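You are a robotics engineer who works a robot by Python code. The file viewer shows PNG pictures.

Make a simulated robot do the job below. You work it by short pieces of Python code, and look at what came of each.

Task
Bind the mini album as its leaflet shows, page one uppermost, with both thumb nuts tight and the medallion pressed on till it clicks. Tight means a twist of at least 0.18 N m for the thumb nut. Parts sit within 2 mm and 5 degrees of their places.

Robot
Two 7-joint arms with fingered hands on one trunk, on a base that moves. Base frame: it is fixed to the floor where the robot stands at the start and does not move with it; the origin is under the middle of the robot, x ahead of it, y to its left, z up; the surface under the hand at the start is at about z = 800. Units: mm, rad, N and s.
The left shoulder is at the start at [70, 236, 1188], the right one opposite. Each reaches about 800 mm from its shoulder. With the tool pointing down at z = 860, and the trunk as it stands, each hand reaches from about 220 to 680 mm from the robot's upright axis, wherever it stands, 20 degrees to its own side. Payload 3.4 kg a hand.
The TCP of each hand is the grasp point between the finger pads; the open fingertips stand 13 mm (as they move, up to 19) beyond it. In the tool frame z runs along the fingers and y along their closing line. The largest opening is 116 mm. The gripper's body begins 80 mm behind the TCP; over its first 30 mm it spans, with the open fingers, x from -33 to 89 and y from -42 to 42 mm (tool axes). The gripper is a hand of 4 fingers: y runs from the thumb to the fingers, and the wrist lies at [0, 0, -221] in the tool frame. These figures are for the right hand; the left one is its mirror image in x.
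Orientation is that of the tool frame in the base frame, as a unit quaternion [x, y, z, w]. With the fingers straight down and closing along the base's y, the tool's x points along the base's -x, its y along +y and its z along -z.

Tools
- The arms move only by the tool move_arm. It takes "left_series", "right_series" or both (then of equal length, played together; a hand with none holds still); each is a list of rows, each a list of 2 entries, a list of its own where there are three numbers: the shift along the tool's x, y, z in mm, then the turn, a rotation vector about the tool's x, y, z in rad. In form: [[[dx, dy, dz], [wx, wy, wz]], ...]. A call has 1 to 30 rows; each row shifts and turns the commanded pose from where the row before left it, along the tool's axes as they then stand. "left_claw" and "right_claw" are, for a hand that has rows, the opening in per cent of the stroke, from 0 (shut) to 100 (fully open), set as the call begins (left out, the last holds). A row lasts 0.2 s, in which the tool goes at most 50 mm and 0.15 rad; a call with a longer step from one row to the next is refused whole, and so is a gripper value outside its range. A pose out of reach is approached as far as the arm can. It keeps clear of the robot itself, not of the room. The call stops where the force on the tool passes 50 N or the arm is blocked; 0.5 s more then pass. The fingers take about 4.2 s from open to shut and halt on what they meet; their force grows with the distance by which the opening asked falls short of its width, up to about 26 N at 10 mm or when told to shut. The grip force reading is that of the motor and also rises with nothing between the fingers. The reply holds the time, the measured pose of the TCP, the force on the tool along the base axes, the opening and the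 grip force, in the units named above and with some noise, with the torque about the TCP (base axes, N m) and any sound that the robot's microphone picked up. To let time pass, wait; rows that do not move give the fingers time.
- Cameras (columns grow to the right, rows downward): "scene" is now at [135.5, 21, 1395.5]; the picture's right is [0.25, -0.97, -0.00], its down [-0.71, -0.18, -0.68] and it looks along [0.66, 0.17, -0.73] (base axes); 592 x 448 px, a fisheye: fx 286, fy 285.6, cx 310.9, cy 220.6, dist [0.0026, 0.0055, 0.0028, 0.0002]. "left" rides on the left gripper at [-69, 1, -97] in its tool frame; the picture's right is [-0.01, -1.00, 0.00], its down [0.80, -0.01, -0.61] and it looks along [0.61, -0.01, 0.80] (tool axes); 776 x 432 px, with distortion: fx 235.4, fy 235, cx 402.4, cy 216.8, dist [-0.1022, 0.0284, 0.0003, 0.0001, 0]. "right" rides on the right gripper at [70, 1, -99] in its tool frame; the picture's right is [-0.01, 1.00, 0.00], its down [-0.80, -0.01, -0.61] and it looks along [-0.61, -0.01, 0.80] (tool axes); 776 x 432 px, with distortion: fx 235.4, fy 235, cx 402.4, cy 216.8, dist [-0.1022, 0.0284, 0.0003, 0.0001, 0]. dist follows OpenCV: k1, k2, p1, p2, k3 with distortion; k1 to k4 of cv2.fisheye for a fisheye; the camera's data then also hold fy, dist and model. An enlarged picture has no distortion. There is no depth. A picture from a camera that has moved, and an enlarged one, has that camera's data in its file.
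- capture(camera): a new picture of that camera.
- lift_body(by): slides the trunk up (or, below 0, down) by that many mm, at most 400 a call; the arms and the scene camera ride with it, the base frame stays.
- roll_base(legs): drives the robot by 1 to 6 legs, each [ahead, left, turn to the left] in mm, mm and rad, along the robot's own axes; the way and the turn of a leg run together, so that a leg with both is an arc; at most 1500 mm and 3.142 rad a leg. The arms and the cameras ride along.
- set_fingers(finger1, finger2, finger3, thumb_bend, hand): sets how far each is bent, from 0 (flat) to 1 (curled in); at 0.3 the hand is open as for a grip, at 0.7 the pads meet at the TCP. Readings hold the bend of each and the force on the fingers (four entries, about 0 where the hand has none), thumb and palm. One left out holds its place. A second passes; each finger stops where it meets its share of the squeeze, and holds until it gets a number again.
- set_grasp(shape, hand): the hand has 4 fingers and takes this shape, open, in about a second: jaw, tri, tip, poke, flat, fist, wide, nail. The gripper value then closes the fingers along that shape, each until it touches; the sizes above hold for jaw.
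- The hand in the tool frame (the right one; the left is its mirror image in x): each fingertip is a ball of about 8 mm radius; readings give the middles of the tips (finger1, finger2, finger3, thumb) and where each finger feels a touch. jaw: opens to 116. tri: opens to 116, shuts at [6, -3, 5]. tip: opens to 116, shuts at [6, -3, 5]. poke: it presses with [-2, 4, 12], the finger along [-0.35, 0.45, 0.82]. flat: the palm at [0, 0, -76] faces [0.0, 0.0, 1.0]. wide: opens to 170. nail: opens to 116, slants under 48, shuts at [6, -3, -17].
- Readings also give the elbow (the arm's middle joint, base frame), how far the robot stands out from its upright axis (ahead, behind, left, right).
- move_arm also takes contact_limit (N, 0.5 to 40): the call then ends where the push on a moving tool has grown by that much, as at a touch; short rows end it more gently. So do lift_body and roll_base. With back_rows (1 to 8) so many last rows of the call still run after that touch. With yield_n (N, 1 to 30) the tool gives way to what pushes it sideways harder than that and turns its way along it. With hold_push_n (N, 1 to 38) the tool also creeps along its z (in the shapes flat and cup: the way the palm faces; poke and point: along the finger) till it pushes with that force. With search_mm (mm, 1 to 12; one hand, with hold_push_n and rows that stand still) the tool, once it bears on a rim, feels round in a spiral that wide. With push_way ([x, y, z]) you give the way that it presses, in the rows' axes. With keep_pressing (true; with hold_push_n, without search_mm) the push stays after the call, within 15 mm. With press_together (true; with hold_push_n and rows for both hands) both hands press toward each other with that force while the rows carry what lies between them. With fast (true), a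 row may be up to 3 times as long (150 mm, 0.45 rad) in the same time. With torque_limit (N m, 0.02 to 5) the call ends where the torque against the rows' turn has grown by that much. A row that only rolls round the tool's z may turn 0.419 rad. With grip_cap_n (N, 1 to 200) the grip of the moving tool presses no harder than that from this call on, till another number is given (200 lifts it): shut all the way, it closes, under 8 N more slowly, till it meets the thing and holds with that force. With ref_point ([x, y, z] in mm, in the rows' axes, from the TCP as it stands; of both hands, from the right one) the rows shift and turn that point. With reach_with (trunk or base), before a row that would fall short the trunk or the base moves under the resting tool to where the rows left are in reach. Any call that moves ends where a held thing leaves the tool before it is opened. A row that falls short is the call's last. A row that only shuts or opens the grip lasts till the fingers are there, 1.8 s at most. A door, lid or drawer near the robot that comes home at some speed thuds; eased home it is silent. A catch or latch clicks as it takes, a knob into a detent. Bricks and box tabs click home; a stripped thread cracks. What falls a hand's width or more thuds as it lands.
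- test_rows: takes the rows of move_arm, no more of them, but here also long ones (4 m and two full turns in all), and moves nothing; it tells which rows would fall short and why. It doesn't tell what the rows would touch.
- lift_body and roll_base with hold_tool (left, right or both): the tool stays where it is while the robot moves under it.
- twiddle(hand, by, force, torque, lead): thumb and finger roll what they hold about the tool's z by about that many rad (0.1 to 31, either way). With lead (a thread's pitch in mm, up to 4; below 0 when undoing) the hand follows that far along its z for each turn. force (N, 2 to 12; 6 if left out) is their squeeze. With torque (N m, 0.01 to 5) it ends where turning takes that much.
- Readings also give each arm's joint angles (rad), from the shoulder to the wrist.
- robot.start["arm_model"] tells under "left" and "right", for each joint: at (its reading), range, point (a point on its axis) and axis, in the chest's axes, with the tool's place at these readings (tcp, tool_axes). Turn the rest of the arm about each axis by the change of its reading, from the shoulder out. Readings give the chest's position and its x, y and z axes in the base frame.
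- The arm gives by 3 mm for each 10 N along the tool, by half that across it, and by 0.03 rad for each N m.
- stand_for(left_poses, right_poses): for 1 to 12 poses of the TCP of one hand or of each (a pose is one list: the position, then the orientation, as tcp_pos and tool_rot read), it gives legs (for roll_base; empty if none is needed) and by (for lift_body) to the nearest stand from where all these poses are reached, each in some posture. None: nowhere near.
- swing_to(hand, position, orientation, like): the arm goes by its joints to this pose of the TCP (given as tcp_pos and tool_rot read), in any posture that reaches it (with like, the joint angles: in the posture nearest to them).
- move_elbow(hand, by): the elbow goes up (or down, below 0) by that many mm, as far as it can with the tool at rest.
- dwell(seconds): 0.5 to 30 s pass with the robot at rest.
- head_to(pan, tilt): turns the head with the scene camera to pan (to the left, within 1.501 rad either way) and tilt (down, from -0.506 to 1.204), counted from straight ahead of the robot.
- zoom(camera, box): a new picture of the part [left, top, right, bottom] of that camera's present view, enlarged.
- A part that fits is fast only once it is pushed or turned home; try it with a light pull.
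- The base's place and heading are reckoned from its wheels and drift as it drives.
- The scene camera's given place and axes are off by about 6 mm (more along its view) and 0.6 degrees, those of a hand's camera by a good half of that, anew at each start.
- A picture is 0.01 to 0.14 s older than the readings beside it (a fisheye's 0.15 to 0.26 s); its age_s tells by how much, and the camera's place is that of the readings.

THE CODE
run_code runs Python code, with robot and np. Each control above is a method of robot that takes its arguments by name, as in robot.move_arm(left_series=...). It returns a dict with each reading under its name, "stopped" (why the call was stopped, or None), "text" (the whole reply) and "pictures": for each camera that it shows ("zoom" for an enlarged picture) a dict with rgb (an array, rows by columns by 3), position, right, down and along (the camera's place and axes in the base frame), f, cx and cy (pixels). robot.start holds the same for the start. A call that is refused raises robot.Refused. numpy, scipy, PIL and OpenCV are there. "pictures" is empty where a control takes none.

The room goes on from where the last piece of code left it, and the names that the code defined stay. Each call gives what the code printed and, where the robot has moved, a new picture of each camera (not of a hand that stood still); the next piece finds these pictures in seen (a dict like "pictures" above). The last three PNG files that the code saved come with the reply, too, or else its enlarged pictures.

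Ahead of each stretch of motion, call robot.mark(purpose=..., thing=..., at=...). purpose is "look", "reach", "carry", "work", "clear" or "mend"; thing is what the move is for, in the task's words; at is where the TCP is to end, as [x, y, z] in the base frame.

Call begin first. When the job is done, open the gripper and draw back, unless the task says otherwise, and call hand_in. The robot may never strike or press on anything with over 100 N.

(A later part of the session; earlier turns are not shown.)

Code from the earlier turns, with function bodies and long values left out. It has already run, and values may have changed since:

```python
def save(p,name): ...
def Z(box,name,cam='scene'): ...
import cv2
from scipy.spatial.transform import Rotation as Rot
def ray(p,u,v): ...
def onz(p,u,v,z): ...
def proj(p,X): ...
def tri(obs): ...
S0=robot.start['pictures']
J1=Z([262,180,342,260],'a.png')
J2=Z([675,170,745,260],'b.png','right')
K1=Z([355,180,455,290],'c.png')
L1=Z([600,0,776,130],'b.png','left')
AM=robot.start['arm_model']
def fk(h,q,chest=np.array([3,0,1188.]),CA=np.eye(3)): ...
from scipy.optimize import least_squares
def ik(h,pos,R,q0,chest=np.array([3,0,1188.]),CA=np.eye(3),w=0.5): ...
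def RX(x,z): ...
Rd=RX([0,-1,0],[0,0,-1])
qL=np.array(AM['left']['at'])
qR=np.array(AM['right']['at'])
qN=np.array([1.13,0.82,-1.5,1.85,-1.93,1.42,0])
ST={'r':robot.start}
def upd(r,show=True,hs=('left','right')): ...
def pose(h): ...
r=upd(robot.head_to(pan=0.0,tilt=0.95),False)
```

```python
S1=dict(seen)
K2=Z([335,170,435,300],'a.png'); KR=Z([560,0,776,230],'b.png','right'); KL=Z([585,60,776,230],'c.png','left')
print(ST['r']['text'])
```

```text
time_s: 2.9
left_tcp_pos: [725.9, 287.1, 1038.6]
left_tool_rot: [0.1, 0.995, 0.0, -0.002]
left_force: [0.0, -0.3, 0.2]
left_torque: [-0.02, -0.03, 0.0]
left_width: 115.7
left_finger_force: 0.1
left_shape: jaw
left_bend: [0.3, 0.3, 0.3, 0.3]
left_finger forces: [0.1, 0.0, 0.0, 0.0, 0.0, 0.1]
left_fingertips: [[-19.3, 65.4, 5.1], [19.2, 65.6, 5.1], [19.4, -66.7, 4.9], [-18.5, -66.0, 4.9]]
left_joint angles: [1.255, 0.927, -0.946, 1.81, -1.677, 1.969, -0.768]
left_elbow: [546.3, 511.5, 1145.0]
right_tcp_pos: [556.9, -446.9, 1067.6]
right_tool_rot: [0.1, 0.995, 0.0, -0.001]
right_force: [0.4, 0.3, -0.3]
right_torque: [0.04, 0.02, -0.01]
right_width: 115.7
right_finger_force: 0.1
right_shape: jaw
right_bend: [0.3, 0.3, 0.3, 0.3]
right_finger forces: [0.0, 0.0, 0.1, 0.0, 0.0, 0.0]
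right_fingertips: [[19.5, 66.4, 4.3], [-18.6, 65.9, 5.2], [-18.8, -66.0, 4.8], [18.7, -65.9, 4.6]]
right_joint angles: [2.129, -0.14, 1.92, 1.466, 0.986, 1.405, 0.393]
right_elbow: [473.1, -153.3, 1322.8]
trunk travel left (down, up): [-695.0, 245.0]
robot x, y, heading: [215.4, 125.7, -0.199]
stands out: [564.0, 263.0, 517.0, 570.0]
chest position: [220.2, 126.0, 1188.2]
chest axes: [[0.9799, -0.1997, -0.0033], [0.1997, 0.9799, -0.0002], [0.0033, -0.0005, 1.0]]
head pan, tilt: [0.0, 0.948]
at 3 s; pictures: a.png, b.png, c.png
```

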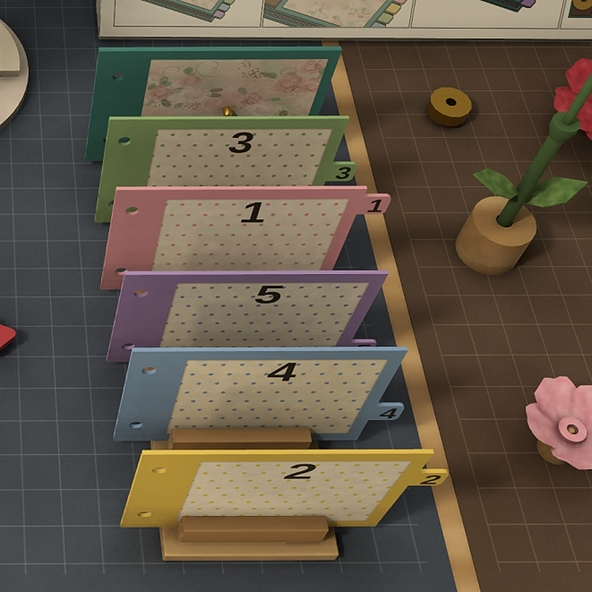

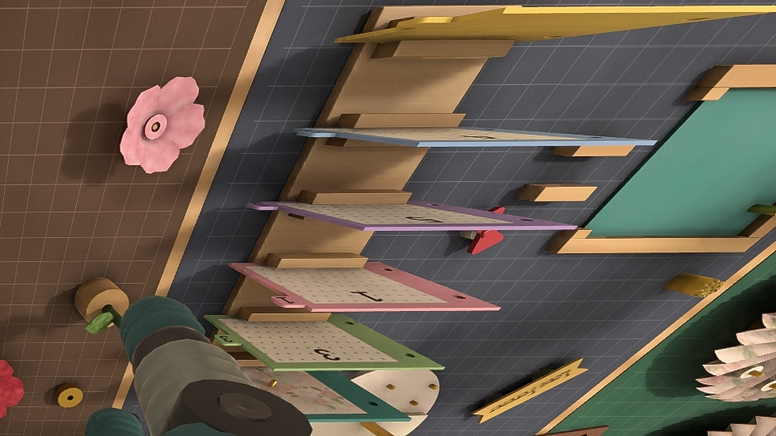

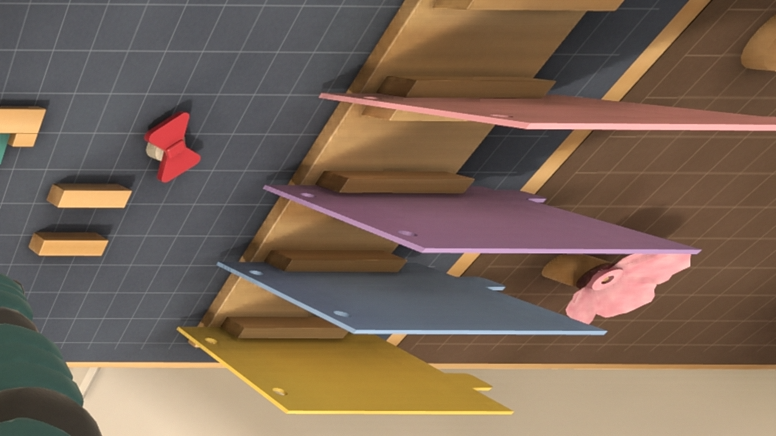

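```python
J3=Z([208,220,292,300],'a.png'); JL=Z([410,88,560,184],'b.png','left'); LF=Z([405,120,485,190],'c.png')
```

```text
at 3 s; pictures: a.png, b.png, c.png
```

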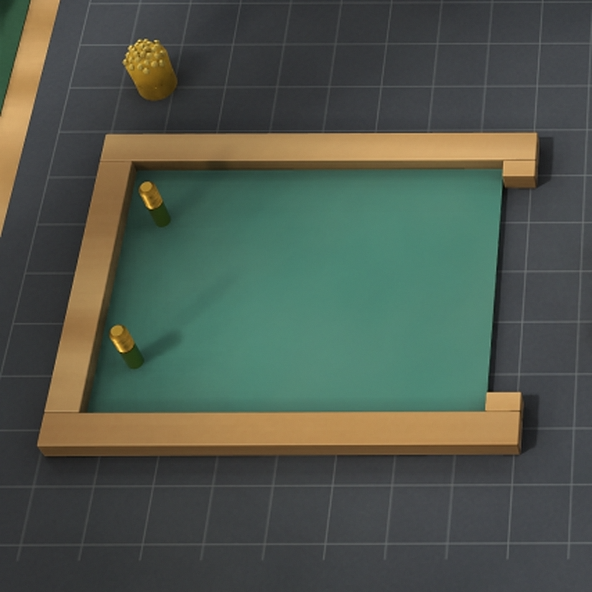

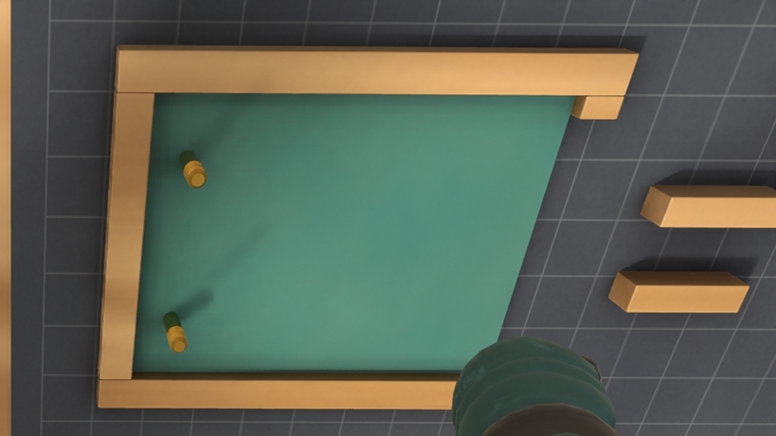

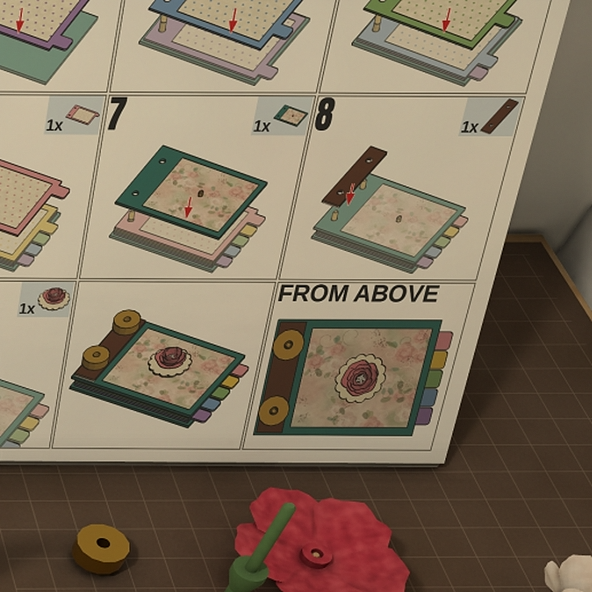

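```python
TH=-0.2007
RW=Rot.from_euler('z',TH).as_matrix()
W=lambda p: RW.T@np.array(p,float)   # base -> table axes
B=lambda p: RW@np.array(p,float)
OBS=[] # (pic,cam,stand,name,u,v)
def add(p,cam,stand,d):
    for n,(u,v) in d.items(): OBS.append((p,cam,stand,n,u,v))
add(J1,'scene',0,dict(pNt=(129,256),pFt=(198.5,166),rNL=(33,325),rFL=(186,132),rFR=(537,249),rNR=(409,463)))
add(J2,'right',0,dict(pNt=(688,231),pFt=(535,327),rNL=(774,153),rFL=(457,360),rFR=(182,314),rNR=(468,92),bTL=(320,247),yTL=(498,112),vTL=(198,342)))
add(K1,'scene',0,dict(yTL=(107,333),yTR=(396,434),bTL=(140,256),bTR=(417,347),vTL=(164,198),vTR=(432,281),kTL=(191,133),gTL=(214,78),gTR=(461,148),cTL=(231,20),cTR=(482,86),yBL=(80,442)))
add(L1,'left',0,dict(yBL=(213,166),yTL=(483,171)))
add(K2,'scene',1,dict(yTL=(142,452),yTR=(433,451),bTL=(131,349),bTR=(407,349),vTL=(124,272.5),vTR=(387,272),kTL=(116.5,188),kTR=(366,187),gTL=(109,118),gTR=(349,117.5),cTL=(99,49.5),cTR=(341,48.5),yBL=(120,526),bBL=(113,439),vBL=(106,360),kBL=(100,288)))
add(KR,'right',1,dict(bTL=(655,143),bTR=(419,144),vTL=(576,227),vTR=(360,228),kTL=(500,308),kTR=(305,309),gTL=(444,367),gTR=(262,368),cTL=(409,418),yTR=(505,9)))
add(KL,'left',1,dict(yTL=(286,412),yTR=(513,412),bTL=(353,332),bTR=(606,332),vTL=(422,250),vTR=(700,251),kTL=(527,126),yBL=(178,328),bBL=(218,263),vBL=(264,187),kBL=(320,95)))
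add(J3,'scene',1,dict(pNt=(118,331),pFt=(146.5,187),rNL=(37.5,445),rFL=(105.5,134.5),rFR=(538.5,133),rNR=(519.5,446),iFL=(132.5,162),iNL=(79,411),iFR=(503,161)))
add(JL,'left',1,dict(pNt=(179,345),pFt=(197,179),rNL=(98,407.5),rFL=(119,51),rFR=(638,53.5),iFL=(154,94),iNL=(132,379),iFR=(587,96)))
def corr(p,c):
    Rc=np.stack([p['right'],p['down'],p['along']],1); U,_,Vt=np.linalg.svd(Rc); Rc=U@Vt
    R2=Rc@Rot.from_rotvec(c[3:6]).as_matrix()
    q=dict(p); q['position']=np.array(p['position'])+Rc@c[:3]; q['right'],q['down'],q['along']=R2.T; return q
CAL={c:np.zeros(6) for c in ('scene','left','right')}
KNOWN=[] # (pic,cam,X,u,v,sigma)
def bundle(ref=1,show=True):
    names=sorted({o[3] for o in OBS if sum(x[3]==o[3] for x in OBS)>1}); stands=sorted({o[2] for o in OBS}-{ref})
    X0=[tri([(o[0],o[4],o[5]) for o in OBS if o[3]==n])[0] for n in names]
    cams=['scene','left','right']; pre=[]
    def prep(p,u,v):
        Rc=np.stack([p['right'],p['down'],p['along']],1); U,_,Vt=np.linalg.svd(Rc); Rc=U@Vt
        o,d=ray(p,u,v); return o,Rc,Rc.T@d
    for p,c,s,n,u,v in OBS:
        if n in names: pre.append((cams.index(c),stands.index(s) if s!=ref else -1,names.index(n),*prep(p,u,v)))
    pk=[(cams.index(c),X,sg,*prep(p,u,v)) for p,c,X,u,v,sg in KNOWN]
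    ns=len(stands)
    def f(x):
        C=x[:18].reshape(3,6); S=x[18:18+3*ns].reshape(-1,3); X=x[18+3*ns:].reshape(-1,3); res=[]
        dR=[Rot.from_rotvec(c[3:]/500).as_matrix() for c in C]; SR=[Rot.from_euler('z',s[2]/500).as_matrix() for s in S]
        for ci,si,ni,o,Rc,dc in pre:
            Y=X[ni] if si<0 else SR[si]@X[ni]+[S[si,0],S[si,1],0]
            w=Y-o-Rc@C[ci,:3]; d=Rc@dR[ci]@dc; res.append((w-d*(w@d))/(0.2+np.linalg.norm(w)/2000))
        for ci,Y,sg,o,Rc,dc in pk:
            w=Y-o-Rc@C[ci,:3]; d=Rc@dR[ci]@dc; res.append((w-d*(w@d))/sg)
        res+= [C[0]/[4,4,6,3,3,3],C[1]/[2,2,3,1.8,1.8,1.8],C[2]/[2,2,3,1.8,1.8,1.8],S.ravel()/30]
        return np.concatenate(res)
    s=least_squares(f,np.r_[np.zeros(18+3*ns),np.ravel(X0)],loss='soft_l1')
    for i,c in enumerate(cams): CAL[c]=s.x[6*i:6*i+6]/[1,1,1,500,500,500]
    PT=dict(zip(names,s.x[18+3*ns:].reshape(-1,3)))
    if show:
        print('rms',np.sqrt(np.mean(s.fun**2)),'stands',s.x[18:18+3*ns])
        for c in cams: print(c,CAL[c][:3],np.degrees(CAL[c][3:]))
        for n in names: print(n,W(PT[n]),end=' | ')
        print()
    return PT
PT=bundle()
```

```text
rms 0.5740544377630867 stands [ 2.12 -0.27  1.41]
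scene [ 1.17  2.99 -6.85] [-0.17 -0.09  0.28]
left [ 1.88 -0.64 -7.49] [ 0.02 -0.09  0.28]
right [ 1.37 -0.14  5.18] [-0.15  0.26 -0.24]
bBL [585.21  87.08 806.68] | bTL [587.64  87.56 897.93] | bTR [587.57 -41.69 898.  ] | cTL [775.82  89.68 903.13] | cTR [772.55 -43.77 906.82] | gTL [730.18  86.95 897.92] | gTR [734.89 -44.28 891.74] | iFL [661.49 381.02 806.61] | iFR [661.27 244.57 806.87] | iNL [563.69 381.11 807.68] | kBL [680.6   87.03 806.13] | kTL [682.85  87.01 897.89] | kTR [684.82 -43.11 894.57] | pFt [640.62 367.68 824.09] | pNt [584.92 367.67 824.25] | rFL [673.45 392.92 806.64] | rFR [673.15 232.88 806.82] | rNL [551.63 392.99 806.83] | rNR [550.93 232.81 808.29] | vBL [632.75  87.34 806.74] | vTL [630.79  87.38 897.95] | vTR [631.07 -42.5  896.99] | yBL [537.09  87.29 806.2 ] | yTL [535.11  87.44 898.01] | yTR [535.12 -41.59 897.95] |
at 3 s; pictures: none, as the robot has not moved
```

```python
def chest():
    r=ST['r']; return np.array(r['chest position'],float),np.array(r['chest axes'],float).T
RD=RW@Rd
tp=B([631,-12,990])
qt,e,m=ik('right',tp,RD,qN,*chest()); print(qt,e,m)
q0=np.array(ST['r']['right_joint angles'])
for s in np.linspace(0,1,9):
    p,R,pts=fk('right',q0+(qt-q0)*s,*chest()); print(round(s,2),W(p),W(R[:,2]),'elbow',W(pts[3]),'wrist',W(pts[5]))
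print('wall',W(onz(S1['right'],340,287,797)),W(onz(S1['right'],272,5,797)))
def overlay(p,cam,pts,name,rad=None,lines=None,cal=True):
    q=corr(p,CAL[cam]) if cal else p; im=np.ascontiguousarray(p['rgb']).copy()
    for X in pts:
        uv=proj(q,X)[0]
        if np.all(np.abs(uv)<5000):
            cv2.drawMarker(im,(int(round(uv[0])),int(round(uv[1]))),(255,0,0),cv2.MARKER_CROSS,7,1)
            if rad:
                d=np.array(X)-q['position']; D=np.linalg.norm(d); d/=D; e1=np.cross(d,q['right']); e1/=np.linalg.norm(e1); e2=np.cross(d,e1)
                c=proj(q,[X+rad*(np.cos(t)*e1+np.sin(t)*e2) for t in np.linspace(0,6.283,40)])
                cv2.polylines(im,[np.round(c*16).astype(np.int32)],True,(255,255,0),1,cv2.LINE_AA,4)
    for L in (lines or []):
        c=proj(q,L); cv2.polylines(im,[np.round(c*16).astype(np.int32)],False,(255,0,0),1,cv2.LINE_AA,4)
    save(im,name)
def tips(h):
    p,R=pose(h); return [p+R@np.array(t) for t in ST['r'][h+'_fingertips']]
TR_=Z([225,130,580,280],'a.png','right'); TL_=Z([225,130,580,280],'b.png','left')
overlay(TR_,'right',tips('right'),'a.png',8,cal=False); overlay(TL_,'left',tips('left'),'b.png',8,cal=False)
```

```text
[ 1.77  0.87 -1.72  1.92 -1.45  1.52  1.04] 0.0034478727481421006 0.4832464263215541
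0.0 [ 633.16 -327.28 1069.49] [-0. -0. -1.] elbow [ 495.28  -57.45 1325.28] wrist [ 633.16 -327.22 1290.9 ]
0.12 [ 438.91 -451.28 1178.74] [-0.37 -0.26 -0.89] elbow [ 494.33  -93.6  1325.17] wrist [ 519.89 -393.09 1376.43]
0.25 [ 251.04 -425.55 1324.26] [-0.74 -0.2  -0.64] elbow [ 490.51 -123.59 1323.02] wrist [ 415.13 -381.93 1466.37]
0.38 [ 152.96 -272.97 1455.21] [-0.91  0.15 -0.39] elbow [ 486.41 -148.02 1317.81] wrist [ 353.77 -305.72 1542.55]
0.5 [ 183.72  -69.21 1518.66] [-0.77  0.56 -0.29] elbow [ 483.42 -168.85 1308.32] wrist [ 354.93 -193.64 1583.71]
0.62 [ 318.39   95.92 1483.19] [-0.43  0.81 -0.4 ] elbow [ 481.11 -188.69 1293.58] wrist [ 414.73  -82.73 1571.66]
0.75 [ 485.11  160.72 1354.26] [-0.1   0.75 -0.65] elbow [ 477.34 -209.82 1273.41] wrist [ 507.07   -6.03 1498.26]
0.88 [ 605.35  113.79 1171.6 ] [ 0.06  0.43 -0.9 ] elbow [ 468.93 -233.41 1248.88] wrist [ 592.29   17.5  1370.54]
1.0 [631. -12. 990.] [-0.  0. -1.] elbow [ 452.71 -259.12 1222.35] wrist [ 631.03  -12.03 1211.4 ]
wall [1074.4  -491.58  797.  ] [ 516.07 -485.51  797.  ]
at 3 s; pictures: a.png, b.png
```

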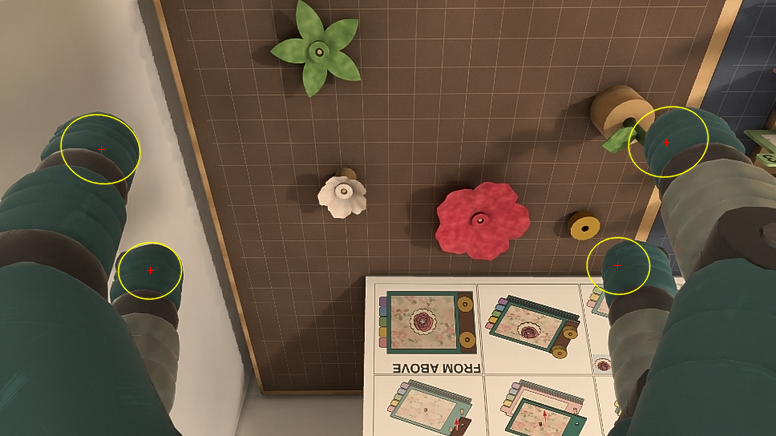

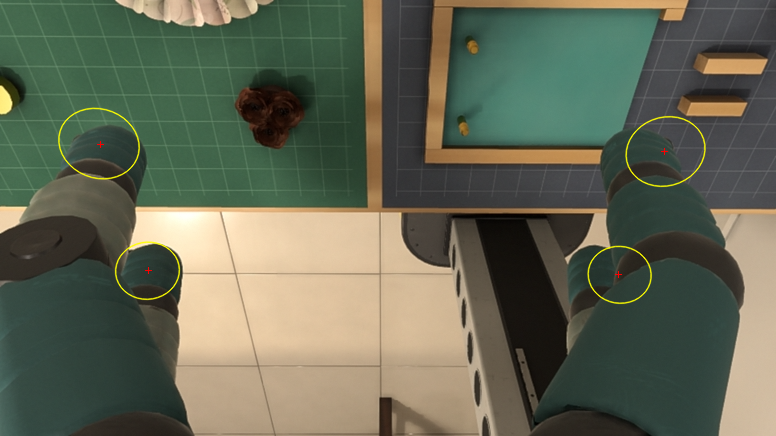

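```python
overlay(TR_,'right',tips('right'),'a.png',8); overlay(TL_,'left',tips('left'),'b.png',8)
from scipy.spatial.transform import Slerp
def dense(h,wps,blend=25,start=None):
    P=[start or pose(h)]+[(np.array(p,float),R) for p,R in wps]
    def lerp(A,C,t): return (A[0]+(C[0]-A[0])*t, A[1]@Rot.from_rotvec(Rot.from_matrix(A[1].T@C[1]).as_rotvec()*t).as_matrix())
    def dist(A,C): return max(np.linalg.norm(C[0]-A[0]),300*Rot.from_matrix(A[1].T@C[1]).magnitude(),1e-6)
    out=[P[0]]; cur=P[0]
    for i in range(1,len(P)):
        if i<len(P)-1:
            bl=blend[i-1] if hasattr(blend,'__len__') else blend
            A=lerp(P[i],P[i-1],min(0.5,bl/dist(P[i],P[i-1]))); C=lerp(P[i],P[i+1],min(0.5,bl/dist(P[i],P[i+1])))
            out+=[lerp(cur,A,t) for t in np.linspace(0,1,21)[1:]]
            out+=[lerp(lerp(A,P[i],t),lerp(P[i],C,t),t) for t in np.linspace(0,1,21)[1:]]; cur=C
        else: out+=[lerp(cur,P[i],t) for t in np.linspace(0,1,21)[1:]]
    s=np.r_[0,np.cumsum([dist(a,b) for a,b in zip(out,out[1:])])]
    def at(x):
        x=min(max(x,0),1)*s[-1]; i=min(np.searchsorted(s,x,'right')-1,len(s)-2); return lerp(out[i],out[i+1],(x-s[i])/(s[i+1]-s[i]))
    return at,s[-1]
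def prof(n,e0=2,e1=3):
    w=np.array([min(1,(i+1)/(e0+1),(n-i)/(e1+1)) for i in range(n)]); return np.r_[0,np.cumsum(w)/w.sum()]
def torows(Ps):
    return [[(A[1].T@(C[0]-A[0])).tolist(),Rot.from_matrix(A[1].T@C[1]).as_rotvec().tolist()] for A,C in zip(Ps,Ps[1:])]
ZR=[[0,0,0],[0,0,0]]
def plan(h,wps,step=40,blend=25,n=None,e0=2,e1=3,start=None):
    at,L=dense(h,wps,blend,start); k=1
    while np.diff(prof(k,e0,e1)).max()*L>step: k+=1
    k=max(k,n or 0); return torows([at(x) for x in prof(k,e0,e1)])
def run(L=None,R=None,show=True,**kw):
    n=max(len(L or []),len(R or []))
    if L is not None: kw['left_series']=L+[ZR]*(n-len(L))
    if R is not None: kw['right_series']=R+[ZR]*(n-len(R))
    return upd(robot.move_arm(**kw),show,[h for h,x in (('left',L),('right',R)) if x is not None] if show!='both' else ('left','right'))
rows=plan('right',[(tp,RD)]); print(len(rows))
print(robot.test_rows(right_series=rows)['text'])
```

```text
15
right hand would fall short: row 8, 9, 10, 11, 12, 13, 14, 15 (row 8: the arm would meet the robot's body; short by 25.0 mm and 0.122 rad; another posture of the arm reaches the last pose; with reach_with the robot looks for a place from which the rows are in reach)
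right fingertips at the last pose, as now bent (base frame): [[547.0, -142.0, 986.0], [554.0, -105.0, 986.0], [683.0, -131.0, 986.0], [676.0, -169.0, 986.0]]
at 3 s; pictures: scene, a.png, b.png
```

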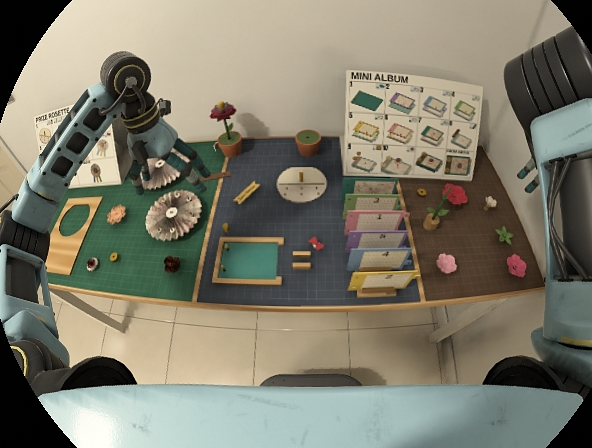

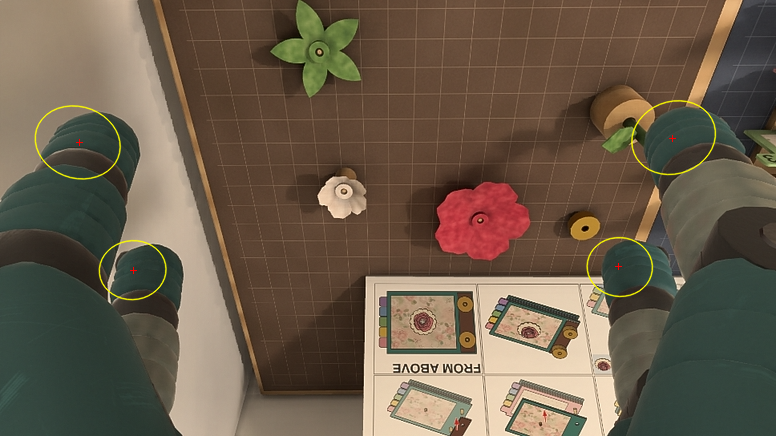

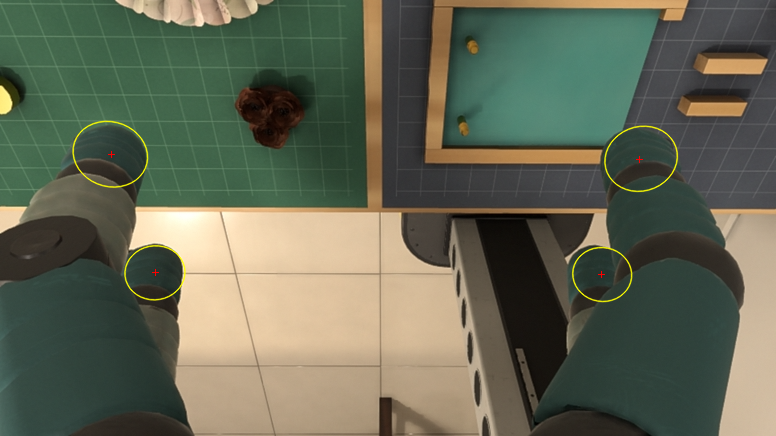

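```python
def addknown(p,cam,pts,uvs,sg=0.5):
    pr=proj(p,pts)
    for uv in uvs:
        i=np.argmin(np.linalg.norm(pr-uv,axis=1)); KNOWN.append((p,cam,np.array(pts[i]),uv[0],uv[1],sg))
addknown(TR_,'right',tips('right'),[(99,147),(151,272),(685,143),(633,267)])
addknown(TL_,'left',tips('left'),[(110,157),(152,272),(636,161),(596,273)])
PT=bundle()
tp=B([W(PT['vTL'])[0],W(PT['vTL'])[1]-100,990])
robot.mark(purpose='reach',thing='page 5',at=tp.tolist())
try:
    r=upd(robot.swing_to(hand='right',position=tp.tolist(),orientation=Rot.from_matrix(RD).as_quat().tolist(),like=qt.tolist())); print(r['text'][:300])
except robot.Refused as e: print('refused',e)
```

```text
rms 0.585339592686563 stands [ 3.44 -0.4   1.18]
scene [ 2.68  3.68 -8.77] [-0.13 -0.04  0.35]
left [ 2.95 -0.78 -8.18] [ 0.04 -0.14  0.34]
right [-2.44 -0.77  3.98] [-0.15  0.17 -0.16]
bBL [584.86  84.87 805.72] | bTL [587.26  85.34 897.33] | bTR [587.   -44.42 897.4 ] | cTL [776.31  87.22 902.47] | cTR [772.67 -46.71 906.34] | gTL [730.45  84.54 897.25] | gTR [734.96 -47.24 891.08] | iFL [661.85 379.89 805.65] | iFR [661.44 242.88 805.93] | iNL [563.64 380.1  806.69] | kBL [680.63  84.69 805.2 ] | kTL [682.87  84.64 897.29] | kTR [684.65 -46.   893.93] | pFt [640.87 366.51 823.18] | pNt [584.93 366.57 823.32] | rFL [673.87 391.82 805.65] | rFR [673.35 231.12 805.86] | rNL [551.56 392.04 805.81] | rNR [550.63 231.2  807.32] | vBL [632.59  85.07 805.8 ] | vTL [630.59  85.09 897.35] | vTR [630.67 -45.29 896.39] | yBL [536.54  85.14 805.19] | yTL [534.51  85.3  897.38] | yTR [534.32 -44.23 897.36] | 
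t 9.0 stopped: None
  left [ 725.5  287.2 1038.9] F [-0.3  0.8 -0.3] w 115.7 grip 0.0 ff [0.1, 0.0, 0.1, 0.1, 0.0, 0.0] q [ 1.25  0.93 -0.95  1.81 -1.68  1.97 -0.77]
  right [ 615.5 -139.6  990.7] F [-0.8  0.4 -0.9] w 115.8 grip 0.0 ff [0.0, 0.1, 0.0, 0.0, 0.0, 0.0] q [ 1.73  0.89 -1.68  1.93 -1.47  1.55  1.04]
time_s: 9.0
left_tcp_pos: [725.5, 287.2, 1038.9]
left_tool_rot: [0.101, 0.995, 0.0, 0.0]
left_force: [-0.3, 0.8, -0.3]
left_torque: [0.05, -0.02, 0.02]
left_width: 115.7
left_finger_force: 0.0
left_shape: jaw
left_bend: [0.3, 0.3, 0.3, 0.3]
left_finger forces: [0.1, 0.0, 0.1, 0.1, 0.0, 0.0]
left_fin
at 9 s; pictures: scene, right
```

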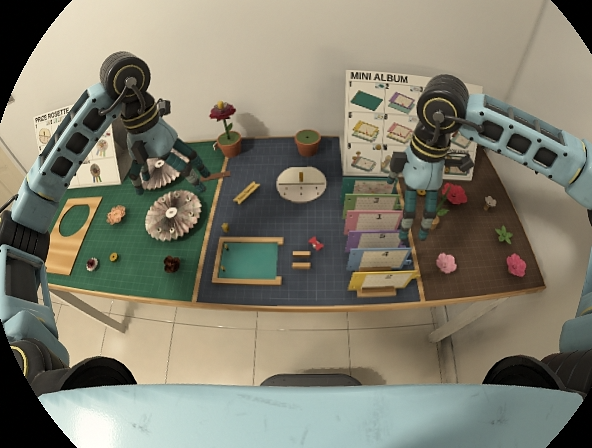

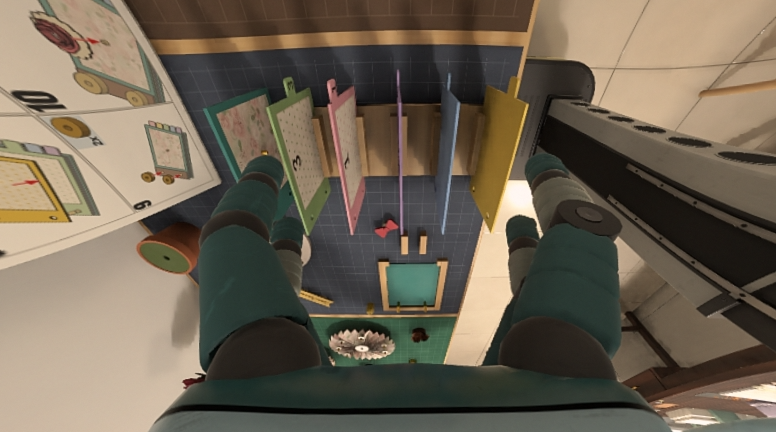

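```python
KR2=Z([200,60,560,262],'a.png','right')
KR3=Z([320,215,490,325],'b.png','right')
overlay(KR2,'right',[PT[n] for n in PT if n[1]=='T'],'a.png')
overlay(KR3,'right',[PT[n] for n in PT],'b.png')
print(ST['r']['right_tool_rot'], KR2['right'].tolist(),KR2['along'].tolist())
```

```text
[-0.631, 0.775, 0.001, 0.0] [-0.9771, 0.2128, 0.0004] [0.1293, 0.5956, -0.7929]
at 9 s; pictures: a.png, b.png
```

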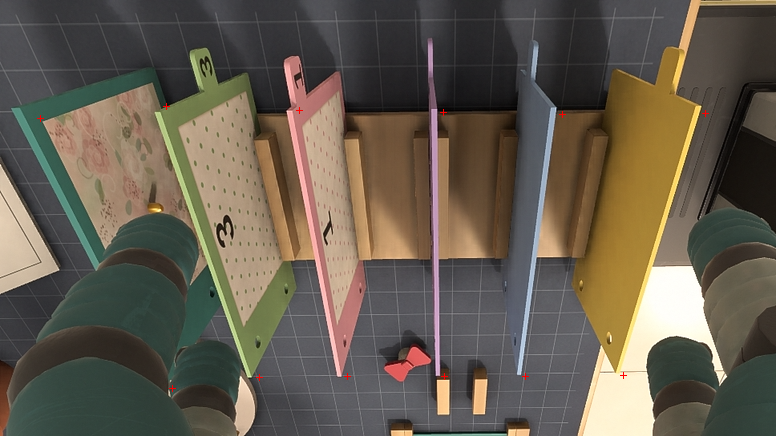

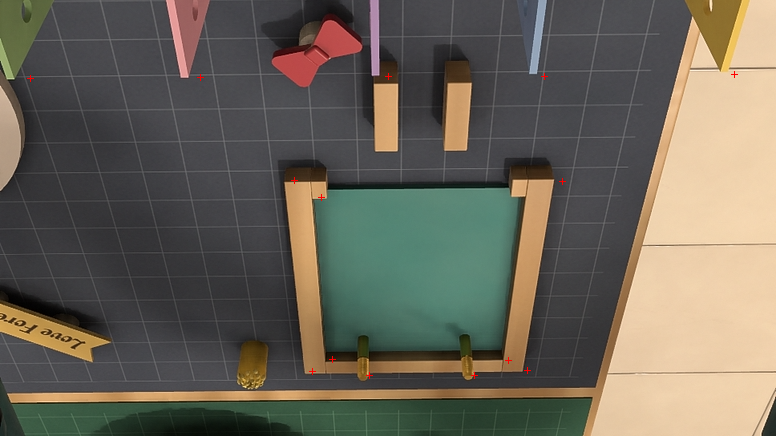

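```python
add(KR2,'right',1,dict(yTR=(699,106),bTR=(554,107.5),vTR=(434.5,109),kTR=(290,111),gTR=(158,113),cTR=(15,109.5)))
add(KR3,'right',1,dict(yTL=(725.5,71),bTL=(534,73.5),vTL=(375.5,75),kTL=(184.5,77),gTL=(10,79),rFR=(285,182),rNR=(553.5,179),rFL=(305,374),rNL=(523,371.5),iFL=(325.5,361),iNL=(503.5,359),pFt=(363.5,377),pNt=(468,376)))
PT=bundle()
def resid(pics):
    for p,c,s,n,u,v in OBS:
        if any(p is x for x in pics) and n in PT:
            o,d=ray(corr(p,CAL[c]),u,v); w=PT[n]-o; print(n,W(w-d*(w@d)),end=';')
    print()
for x in (KR,KR2,KR3,KL,JL,K2,J3): resid([x])
```

```text
rms 0.8480570798679656 stands [3.6  1.54 0.86]
scene [ 5.48  2.94 -8.36] [ 0.02 -0.29  0.37]
left [ 2.52 -0.66 -8.93] [0.15 0.02 0.22]
right [-1.74 -0.77  6.  ] [-0.34  0.32 -0.03]
bBL [587.19  84.92 806.83] | bTL [589.33  85.   898.16] | bTR [589.3  -44.8  898.15] | cTL [778.    87.38 903.93] | cTR [778.74 -47.59 904.22] | gTL [732.9   84.57 898.36] | gTR [736.33 -45.84 892.63] | iFL [663.49 379.95 807.99] | iFR [663.3  243.19 807.61] | iNL [565.24 379.8  808.09] | kBL [682.87  85.   806.47] | kTL [685.07  84.62 898.27] | kTR [686.2  -45.02 894.77] | pFt [642.46 366.56 825.31] | pNt [586.76 366.49 825.28] | rFL [675.47 391.92 808.29] | rFR [675.34 231.54 807.63] | rNL [553.33 391.82 808.04] | rNR [553.36 231.33 807.95] | vBL [634.87  85.25 806.99] | vTL [632.72  84.89 898.2 ] | vTR [632.66 -45.04 897.5 ] | yBL [538.8   84.94 806.46] | yTL [536.64  84.68 898.26] | yTR [536.8  -44.68 898.03] | 
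bTL [-0.16 -0.17 -0.28];bTR [ 0.03 -0.41 -0.44];vTL [ 0.28 -0.21 -0.25];vTR [0.05 0.58 0.63];kTL [ 0.43 -0.32 -0.31];kTR [-0.1   0.39  0.37];gTL [ 0.76 -0.29  0.03];gTR [0.11 1.04 1.14];cTL [0.35 0.06 0.39];yTR [ 0.35 -0.2  -0.26];
yTR [-0.09  0.23  0.09];bTR [-0.06  0.22  0.06];vTR [ 0.07 -0.16 -0.03];kTR [ 0.31 -0.79 -0.07];gTR [ 0.5  -2.17 -0.17];cTR [-0.08  0.07 -0.05];
yTL [-0.1   0.1   0.14];bTL [0.03 0.15 0.13];vTL [-0.18  0.13  0.12];kTL [-0.35  0.06 -0.04];gTL [-0.46  0.12 -0.14];rFR [-0.12 -0.07 -0.1 ];rNR [-0.16  0.05  0.1 ];rFL [-0.36 -0.15 -0.32];rNL [ 0.24 -0.17 -0.35];iFL [-0.27  0.02 -0.  ];iNL [0.29 0.12 0.12];pFt [ 0.2  -0.02 -0.02];pNt [-0.02 -0.04 -0.07];
yTL [ 0.14 -0.42  0.47];yTR [-0.33  0.11  0.05];bTL [ 0.36 -0.28  0.18];bTR [-0.29  0.06  0.05];vTL [ 0.08 -0.18  0.21];vTR [-0.1   0.26 -0.46];kTL [ 0.03 -0.11  0.15];yBL [-0.4   0.29 -0.07];bBL [-0.12  0.1  -0.05];vBL [-0.05  0.02 -0.01];kBL [-0.14  0.11 -0.09];
pNt [ 0.01 -0.   -0.  ];pFt [ 0.06 -0.03 -0.01];rNL [ 0.03 -0.06 -0.01];rFL [ 0.08  0.04 -0.02];rFR [-0.1  -0.07  0.06];iFL [ 0.18 -0.08 -0.03];iNL [-0.06  0.08  0.02];iFR [-0.08  0.09 -0.03];
yTL [-0.37 -0.13 -0.15];yTR [0.01 0.   0.01];bTL [-0.32 -0.18 -0.15];bTR [ 0.39 -0.16  0.29];vTL [-0.1  -0.02 -0.06];vTR [ 0.   -0.44  0.19];kTL [-0.05  0.14 -0.06];kTR [-0.59  0.58 -0.69];gTL [ 0.07 -0.2   0.09];gTR [-0.03  1.04 -0.47];cTL [-0.2  -0.11 -0.18];cTR [0.71 0.13 0.63];yBL [-0.06 -0.28  0.01];bBL [ 0.15 -0.16  0.09];vBL [ 0.05 -0.06  0.04];kBL [ 0.21 -0.2   0.16];
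pNt [0.   0.18 0.07];pFt [-0.14  0.08 -0.05];rNL [-0.24  0.12 -0.05];rFL [0.07 0.01 0.05];rFR [0.11 0.58 0.14];rNR [0.94 0.44 0.44];iFL [-0.06  0.15  0.02];iNL [-0.26 -0.32 -0.24];iFR [ 0.15 -0.19  0.06];
at 9 s; pictures: none, as the robot has not moved
```

```python
OBS[:]=[o for o in OBS if not (o[0] is KR and o[3] in ('gTR','kTR'))]
PT=bundle(show=False); print({n:W(PT[n]).round(1).tolist() for n in PT if n[1]=='T' or n[0]=='p'})
Rp=Rot.from_euler('z',-50,degrees=True)*Rot.from_euler('y',35,degrees=True)
Hu,Hv,Hn=[B(Rp.apply(x)) for x in ([0,-1,0],[0,0,1],[-1,0,0])]
Hc=B([630,180,975])
UR,UL=101,35
HR=(Hc+(UR-65)*Hu+37*Hv,RX(Hu,-Hv)); HL=(Hc+(UL-65)*Hu,RX(Hu,-Hn))
LW=(HL[0]+60*Hn,HL[1])
print(W(HR[0]),W(HL[0]),W(LW[0]))
rowsL=plan('left',[LW],n=20); print(len(rowsL),robot.test_rows(left_series=rowsL)['text'])
for a0 in (632.7,536.7,778.5):
    g=B([a0,85-UR,889])
    at,L=dense('right',[(g+[0,0,115],RD),HR],blend=20,start=(g,RD))
    worst=-99;low=[]
    for s in np.linspace(0,1,60):
        p,R=at(s); C=[p+R@np.array([x,0,z]) for x in (-UR,130-UR) for z in (-9,83)]
        worst=max(worst,max((c-Hc)@Hn for c in C))
        if abs(W(C[1])[0]-a0)>15 or abs(W(C[3])[0]-a0)>15: low.append(min(c[2] for c in C))
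    print(a0,'len',L,'max n',worst,'lowest when off the slot',min(low))
g=B([632.7,85-UR,889])
print(robot.test_rows(right_series=plan('right',[(g,RD),(g+[0,0,115],RD),HR]))['text'])
```

```text
{'bTL': [589.6, 84.9, 898.3], 'bTR': [589.6, -44.8, 898.4], 'cTL': [778.4, 87.2, 904.0], 'cTR': [777.8, -47.6, 905.4], 'gTL': [733.1, 84.4, 898.5], 'gTR': [732.2, -44.8, 899.2], 'kTL': [685.3, 84.5, 898.4], 'kTR': [684.9, -44.7, 898.5], 'pFt': [642.7, 366.4, 825.2], 'pNt': [587.0, 366.4, 825.2], 'vTL': [632.9, 84.8, 898.3], 'vTR': [632.8, -45.1, 897.9], 'yTL': [536.9, 84.7, 898.3], 'yTR': [537.1, -44.7, 898.2]}
[ 616.06  140.6  1005.31] [652.98 199.28 975.  ] [ 621.39  236.93 1009.41]
20 every row is in reach
left fingertips at the last pose, as now bent (base frame): [[656.0, 147.0, 954.0], [623.0, 129.0, 954.0], [659.0, 63.0, 1062.0], [692.0, 81.0, 1062.0]]
632.7 len 421.536005402252 max n -4.542058962288398e-15 lowest when off the slot 920.626657835175
536.7 len 421.6427425321335 max n 14.550824826732114 lowest when off the slot 920.5653893843393
778.5 len 422.02197068458094 max n -4.542058962288398e-15 lowest when off the slot 920.5651972248586
every row is in reach
right fingertips at the last pose, as now bent (base frame): [[587.0, 55.0, 1038.0], [620.0, 73.0, 1038.0], [672.0, -22.0, 963.0], [639.0, -40.0, 963.0]]
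at 9 s; pictures: scene
```

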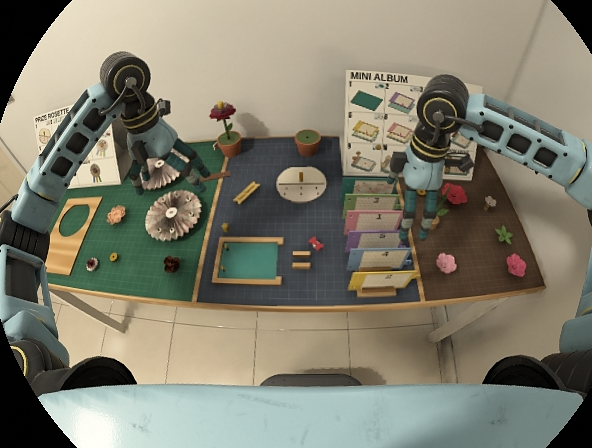

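```python
g=B([632.9,84.8-UR,889])
robot.mark(purpose='reach',thing='page 5',at=g.tolist())
r=run(plan('left',[LW],n=21),plan('right',[(g,RD)],n=21,e0=4,e1=2),right_claw=22)
for h,T in (('left',LW),('right',(g,RD))):
    p,R=pose(h); print(h,W(p-T[0]),np.degrees(Rot.from_matrix(T[1].T@R).as_rotvec()))
print(r['right_fingertips'],r['left_elbow'],r['chest position'])
```

```text
t 14.5 stopped: None
  left [ 654.5  109.3 1011.2] F [-0.2 -0.3  0.9] w 115.7 grip 0.0 ff [0.0, 0.1, 0.0, 0.0, 0.0, 0.1] q [ 0.7   1.13 -0.88  2.45 -2.22  0.84  0.41]
  right [ 617.2 -140.5  889.1] F [0.9 0.4 0.2] w 24.6 grip 0.1 ff [0.1, 0.0, 0.0, 0.0, 0.0, 0.1] q [ 1.54  0.86 -1.78  1.89 -1.66  1.36  1.03]
  extra {"left joints allow a turn about the tool's z of": [3.665, -3.491], "right joints allow a turn about the tool's z of": [1.92, -4.014]}
left [-1.82  0.65  1.79] [-0.35 -0.07 -0.13]
right [-0.08  1.56  0.1 ] [-0.09 -0.07 -0.3 ]
[[19.2, 21.2, 5.2], [-19.2, 21.3, 5.0], [-18.3, -21.0, 4.8], [18.8, -20.9, 5.3]] [479.8, 556.3, 1094.2] [218.4, 126.7, 1187.7]
at 14 s; pictures: scene, right, left
```

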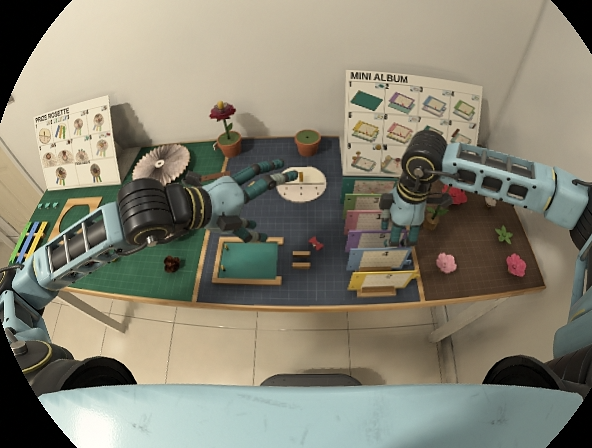

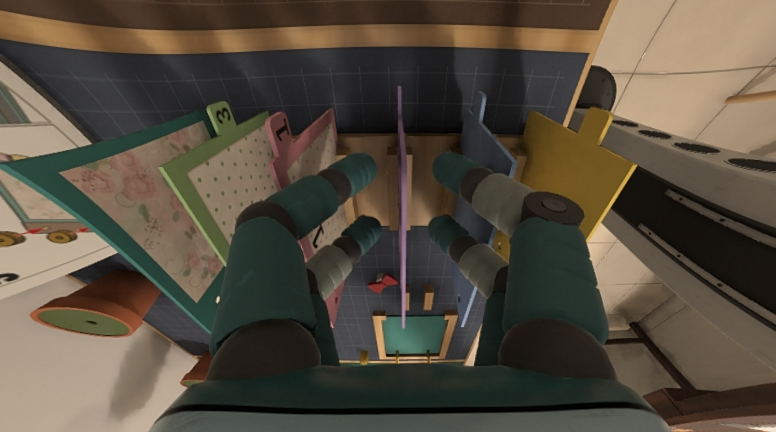

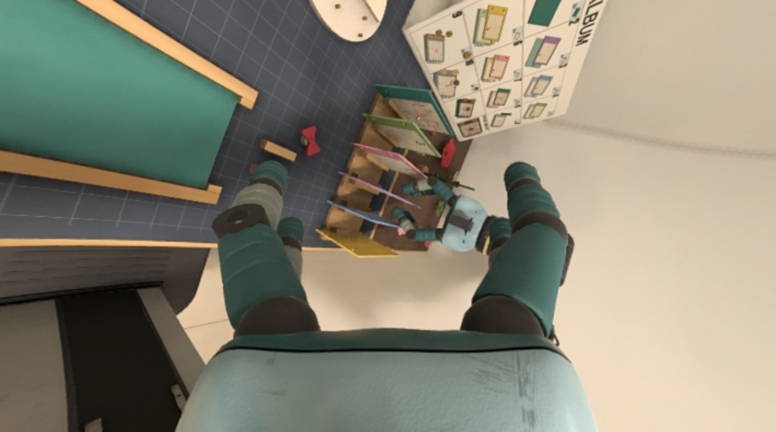

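```python
r=run(None,[ZR]*5,right_claw=0,grip_cap_n=12)
print(r['right_fingertips'],r['right_bend'])
a=Z([340,140,500,260],'a.png','left')
```

```text
t 16.8 stopped: None
  right [ 617.3 -140.6  889. ] F [-0.2  0.2 -0.2] w 0.1 grip 12.1 ff [10.7, 10.4, 10.2, 0.0, 11.1, 0.1] q [ 1.54  0.86 -1.78  1.89 -1.66  1.36  1.03]
  extra {'left_mean force': [-0.25, 0.03, 0.07], 'right_mean force': [0.16, 0.15, 0.16], 'right_touch': [[18.5, 2.1, 3.9], [-19.0, 1.6, 4.3], [-19.1, -1.2, 4.0], [19.3, -0.6, 3.7]], "right joints allow a turn about the tool's z of": [1.92, -4.014]}
[[19.4, 6.9, 4.0], [-18.7, 7.0, 3.5], [-19.4, -5.9, 4.2], [19.3, -6.4, 3.3]] [0.71, 0.71, 0.71, 0.71]
at 17 s; pictures: scene, right, a.png
```

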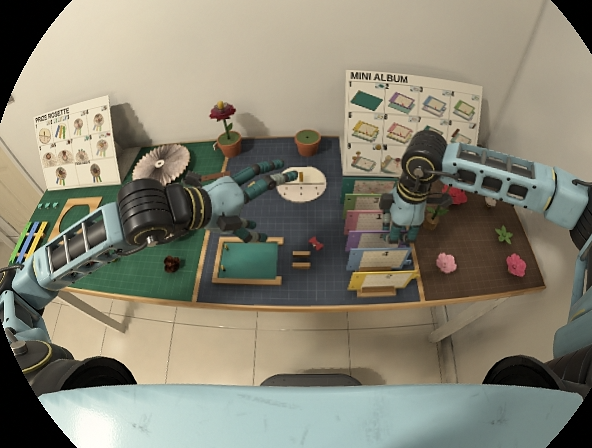

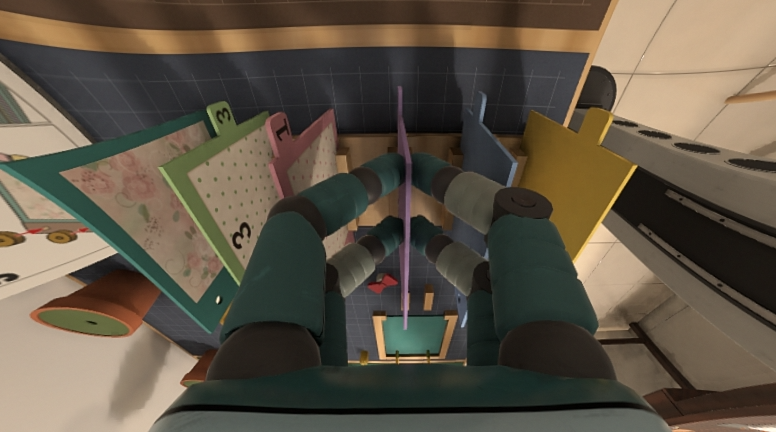

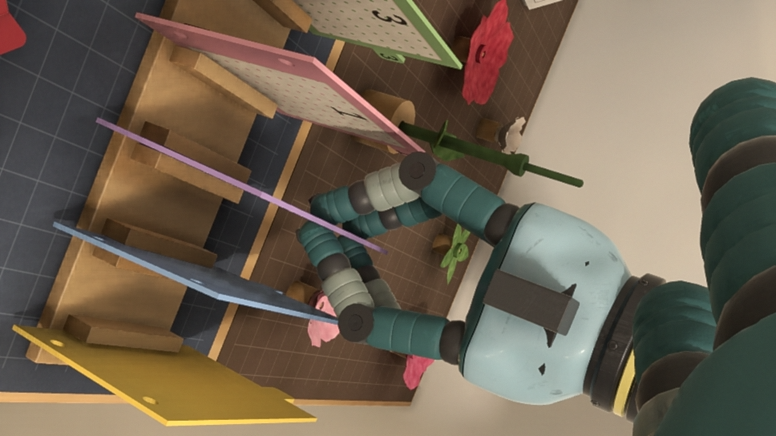

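```python
robot.mark(purpose='carry',thing='page 5',at=HR[0].tolist())
p,R=pose('right')
r=run(None,plan('right',[(p+[0,0,115],R),HR],blend=20,e0=3))
print(r['right_fingertips'])
p,R=pose('right'); print(W(p-HR[0]),np.degrees(Rot.from_matrix(HR[1].T@R).as_rotvec()))
HLp=Z([250,90,560,320],'a.png','left')
def pageR(y=0,L=130,top=-9.3,H=92,ur=UR):
    p,R=pose('right'); return [p+R@np.array([x,y,z]) for x,z in ((-ur,top),(L-ur,top),(L-ur,top+H),(-ur,top+H),(-ur,top))]
overlay(HLp,'left',tips('right'),'b.png',8,[pageR(1.3,ur=99.5)])
```

```text
t 20.0 stopped: None
  right [ 631.7   14.6 1004.9] F [-0.8 -0.3 -0.7] w 0.1 grip 11.7 ff [10.9, 10.0, 9.9, 0.0, 11.0, 0.0] q [ 1.58  0.58 -1.58  1.56 -0.98  1.41  1.81]
  extra {'right_touch': [[19.3, 1.1, 3.5], [-19.2, 1.2, 4.2], [-18.8, -1.6, 4.1], [18.7, -0.5, 4.7]], "right joints allow a turn about the tool's z of": [1.745, -4.887]}
[[19.4, 6.9, 4.0], [-19.1, 6.4, 3.2], [-19.4, -5.9, 4.2], [19.3, -6.4, 3.3]]
[ 0.05 -0.36 -0.41] [ 0.32 -0.15  0.32]
at 20 s; pictures: scene, right, a.png, b.png
```

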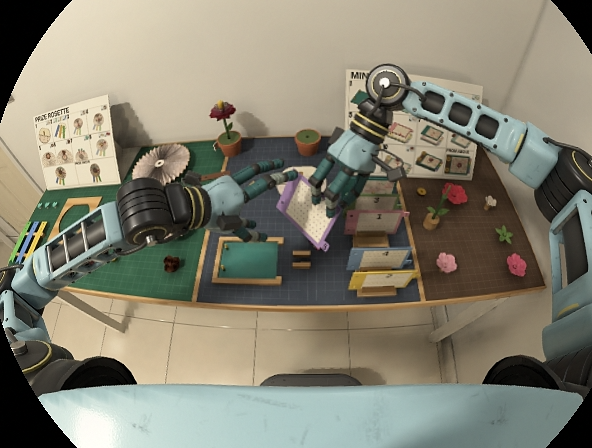

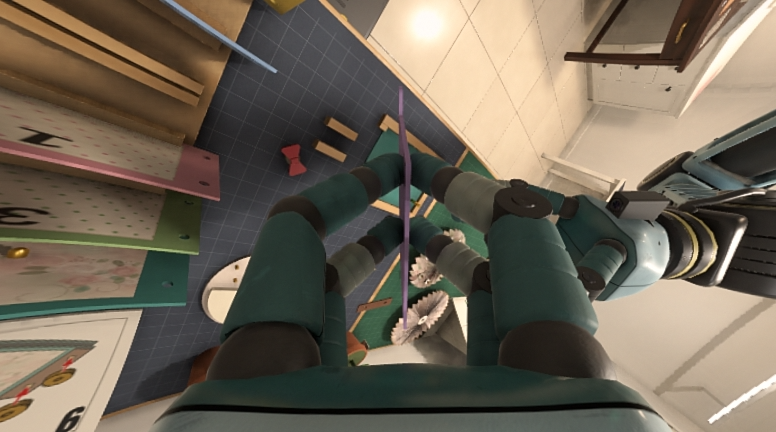

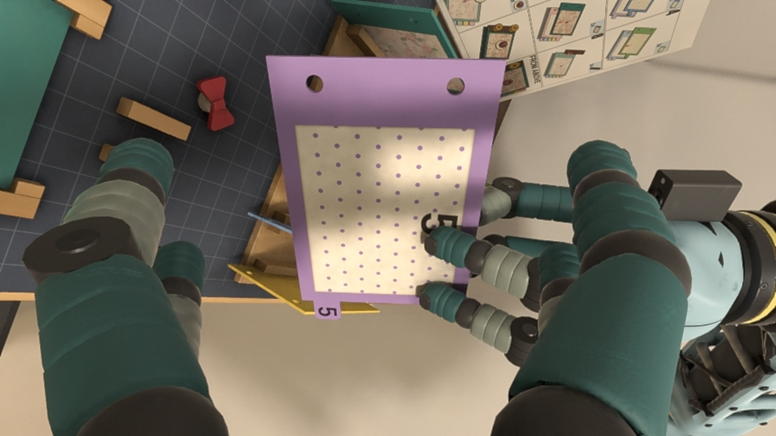

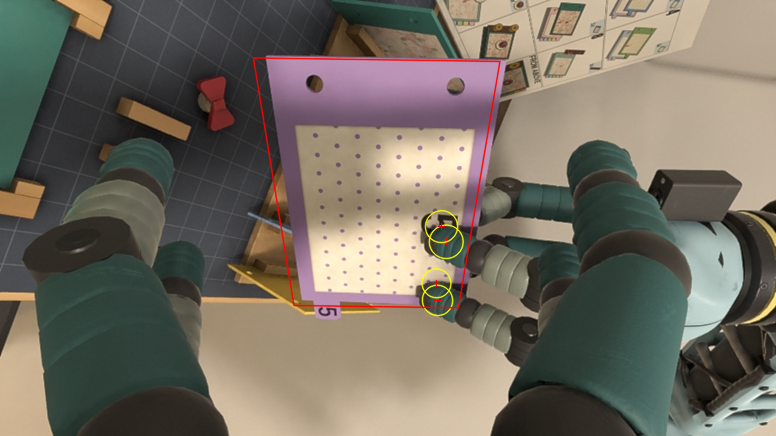

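```python
HS=Z([265,165,355,255],'a.png')
def onplane(p,cam,u,v,P0,n):
    o,d=ray(corr(p,CAL[cam]),u,v); return o+d*((P0-o)@n)/(d@n)
pr,Rr=pose('right')
for n,uv in dict(BL=(266.5,56),TL=(504,59.5),BR=(300,302),h1=(314.5,83.5),h2=(456,86)).items():
    X=onplane(HLp,'left',*uv,pr+1.2*Rr[:,1],Rr[:,1]); print(n,Rr.T@(X-pr))
# mat grid as a scale check
zt=797.5
A=onplane(J3,'scene',18,546,np.array([0,0,zt]),np.array([0,0,1.]));C=onplane(J3,'scene',570,546,np.array([0,0,zt]),np.array([0,0,1.]));print(np.linalg.norm(A-C)/9)
A=onplane(JL,'left',50,21,np.array([0,0,zt]),np.array([0,0,1.]));C=onplane(JL,'left',43,423,np.array([0,0,zt]),np.array([0,0,1.]));print(np.linalg.norm(A-C)/7)
HRp=Z([340,70,660,350],'b.png','right'); overlay(HRp,'right',tips('left')+tips('right'),'b.png',8,[pageR(0,ur=99.5)])
overlay(HS,'scene',tips('left')+tips('right'),'c.png',8,[pageR(1,ur=99.5)])
```

```text
BL [-100.05    1.2    77.58]
TL [-100.      1.2   -10.94]
BR [28.16  1.2  78.82]
h1 [-90.32   1.2   60.54]
h2 [-90.12   1.2    5.81]
20.153369226798866
20.152308746970895
at 20 s; pictures: a.png, b.png, c.png
```

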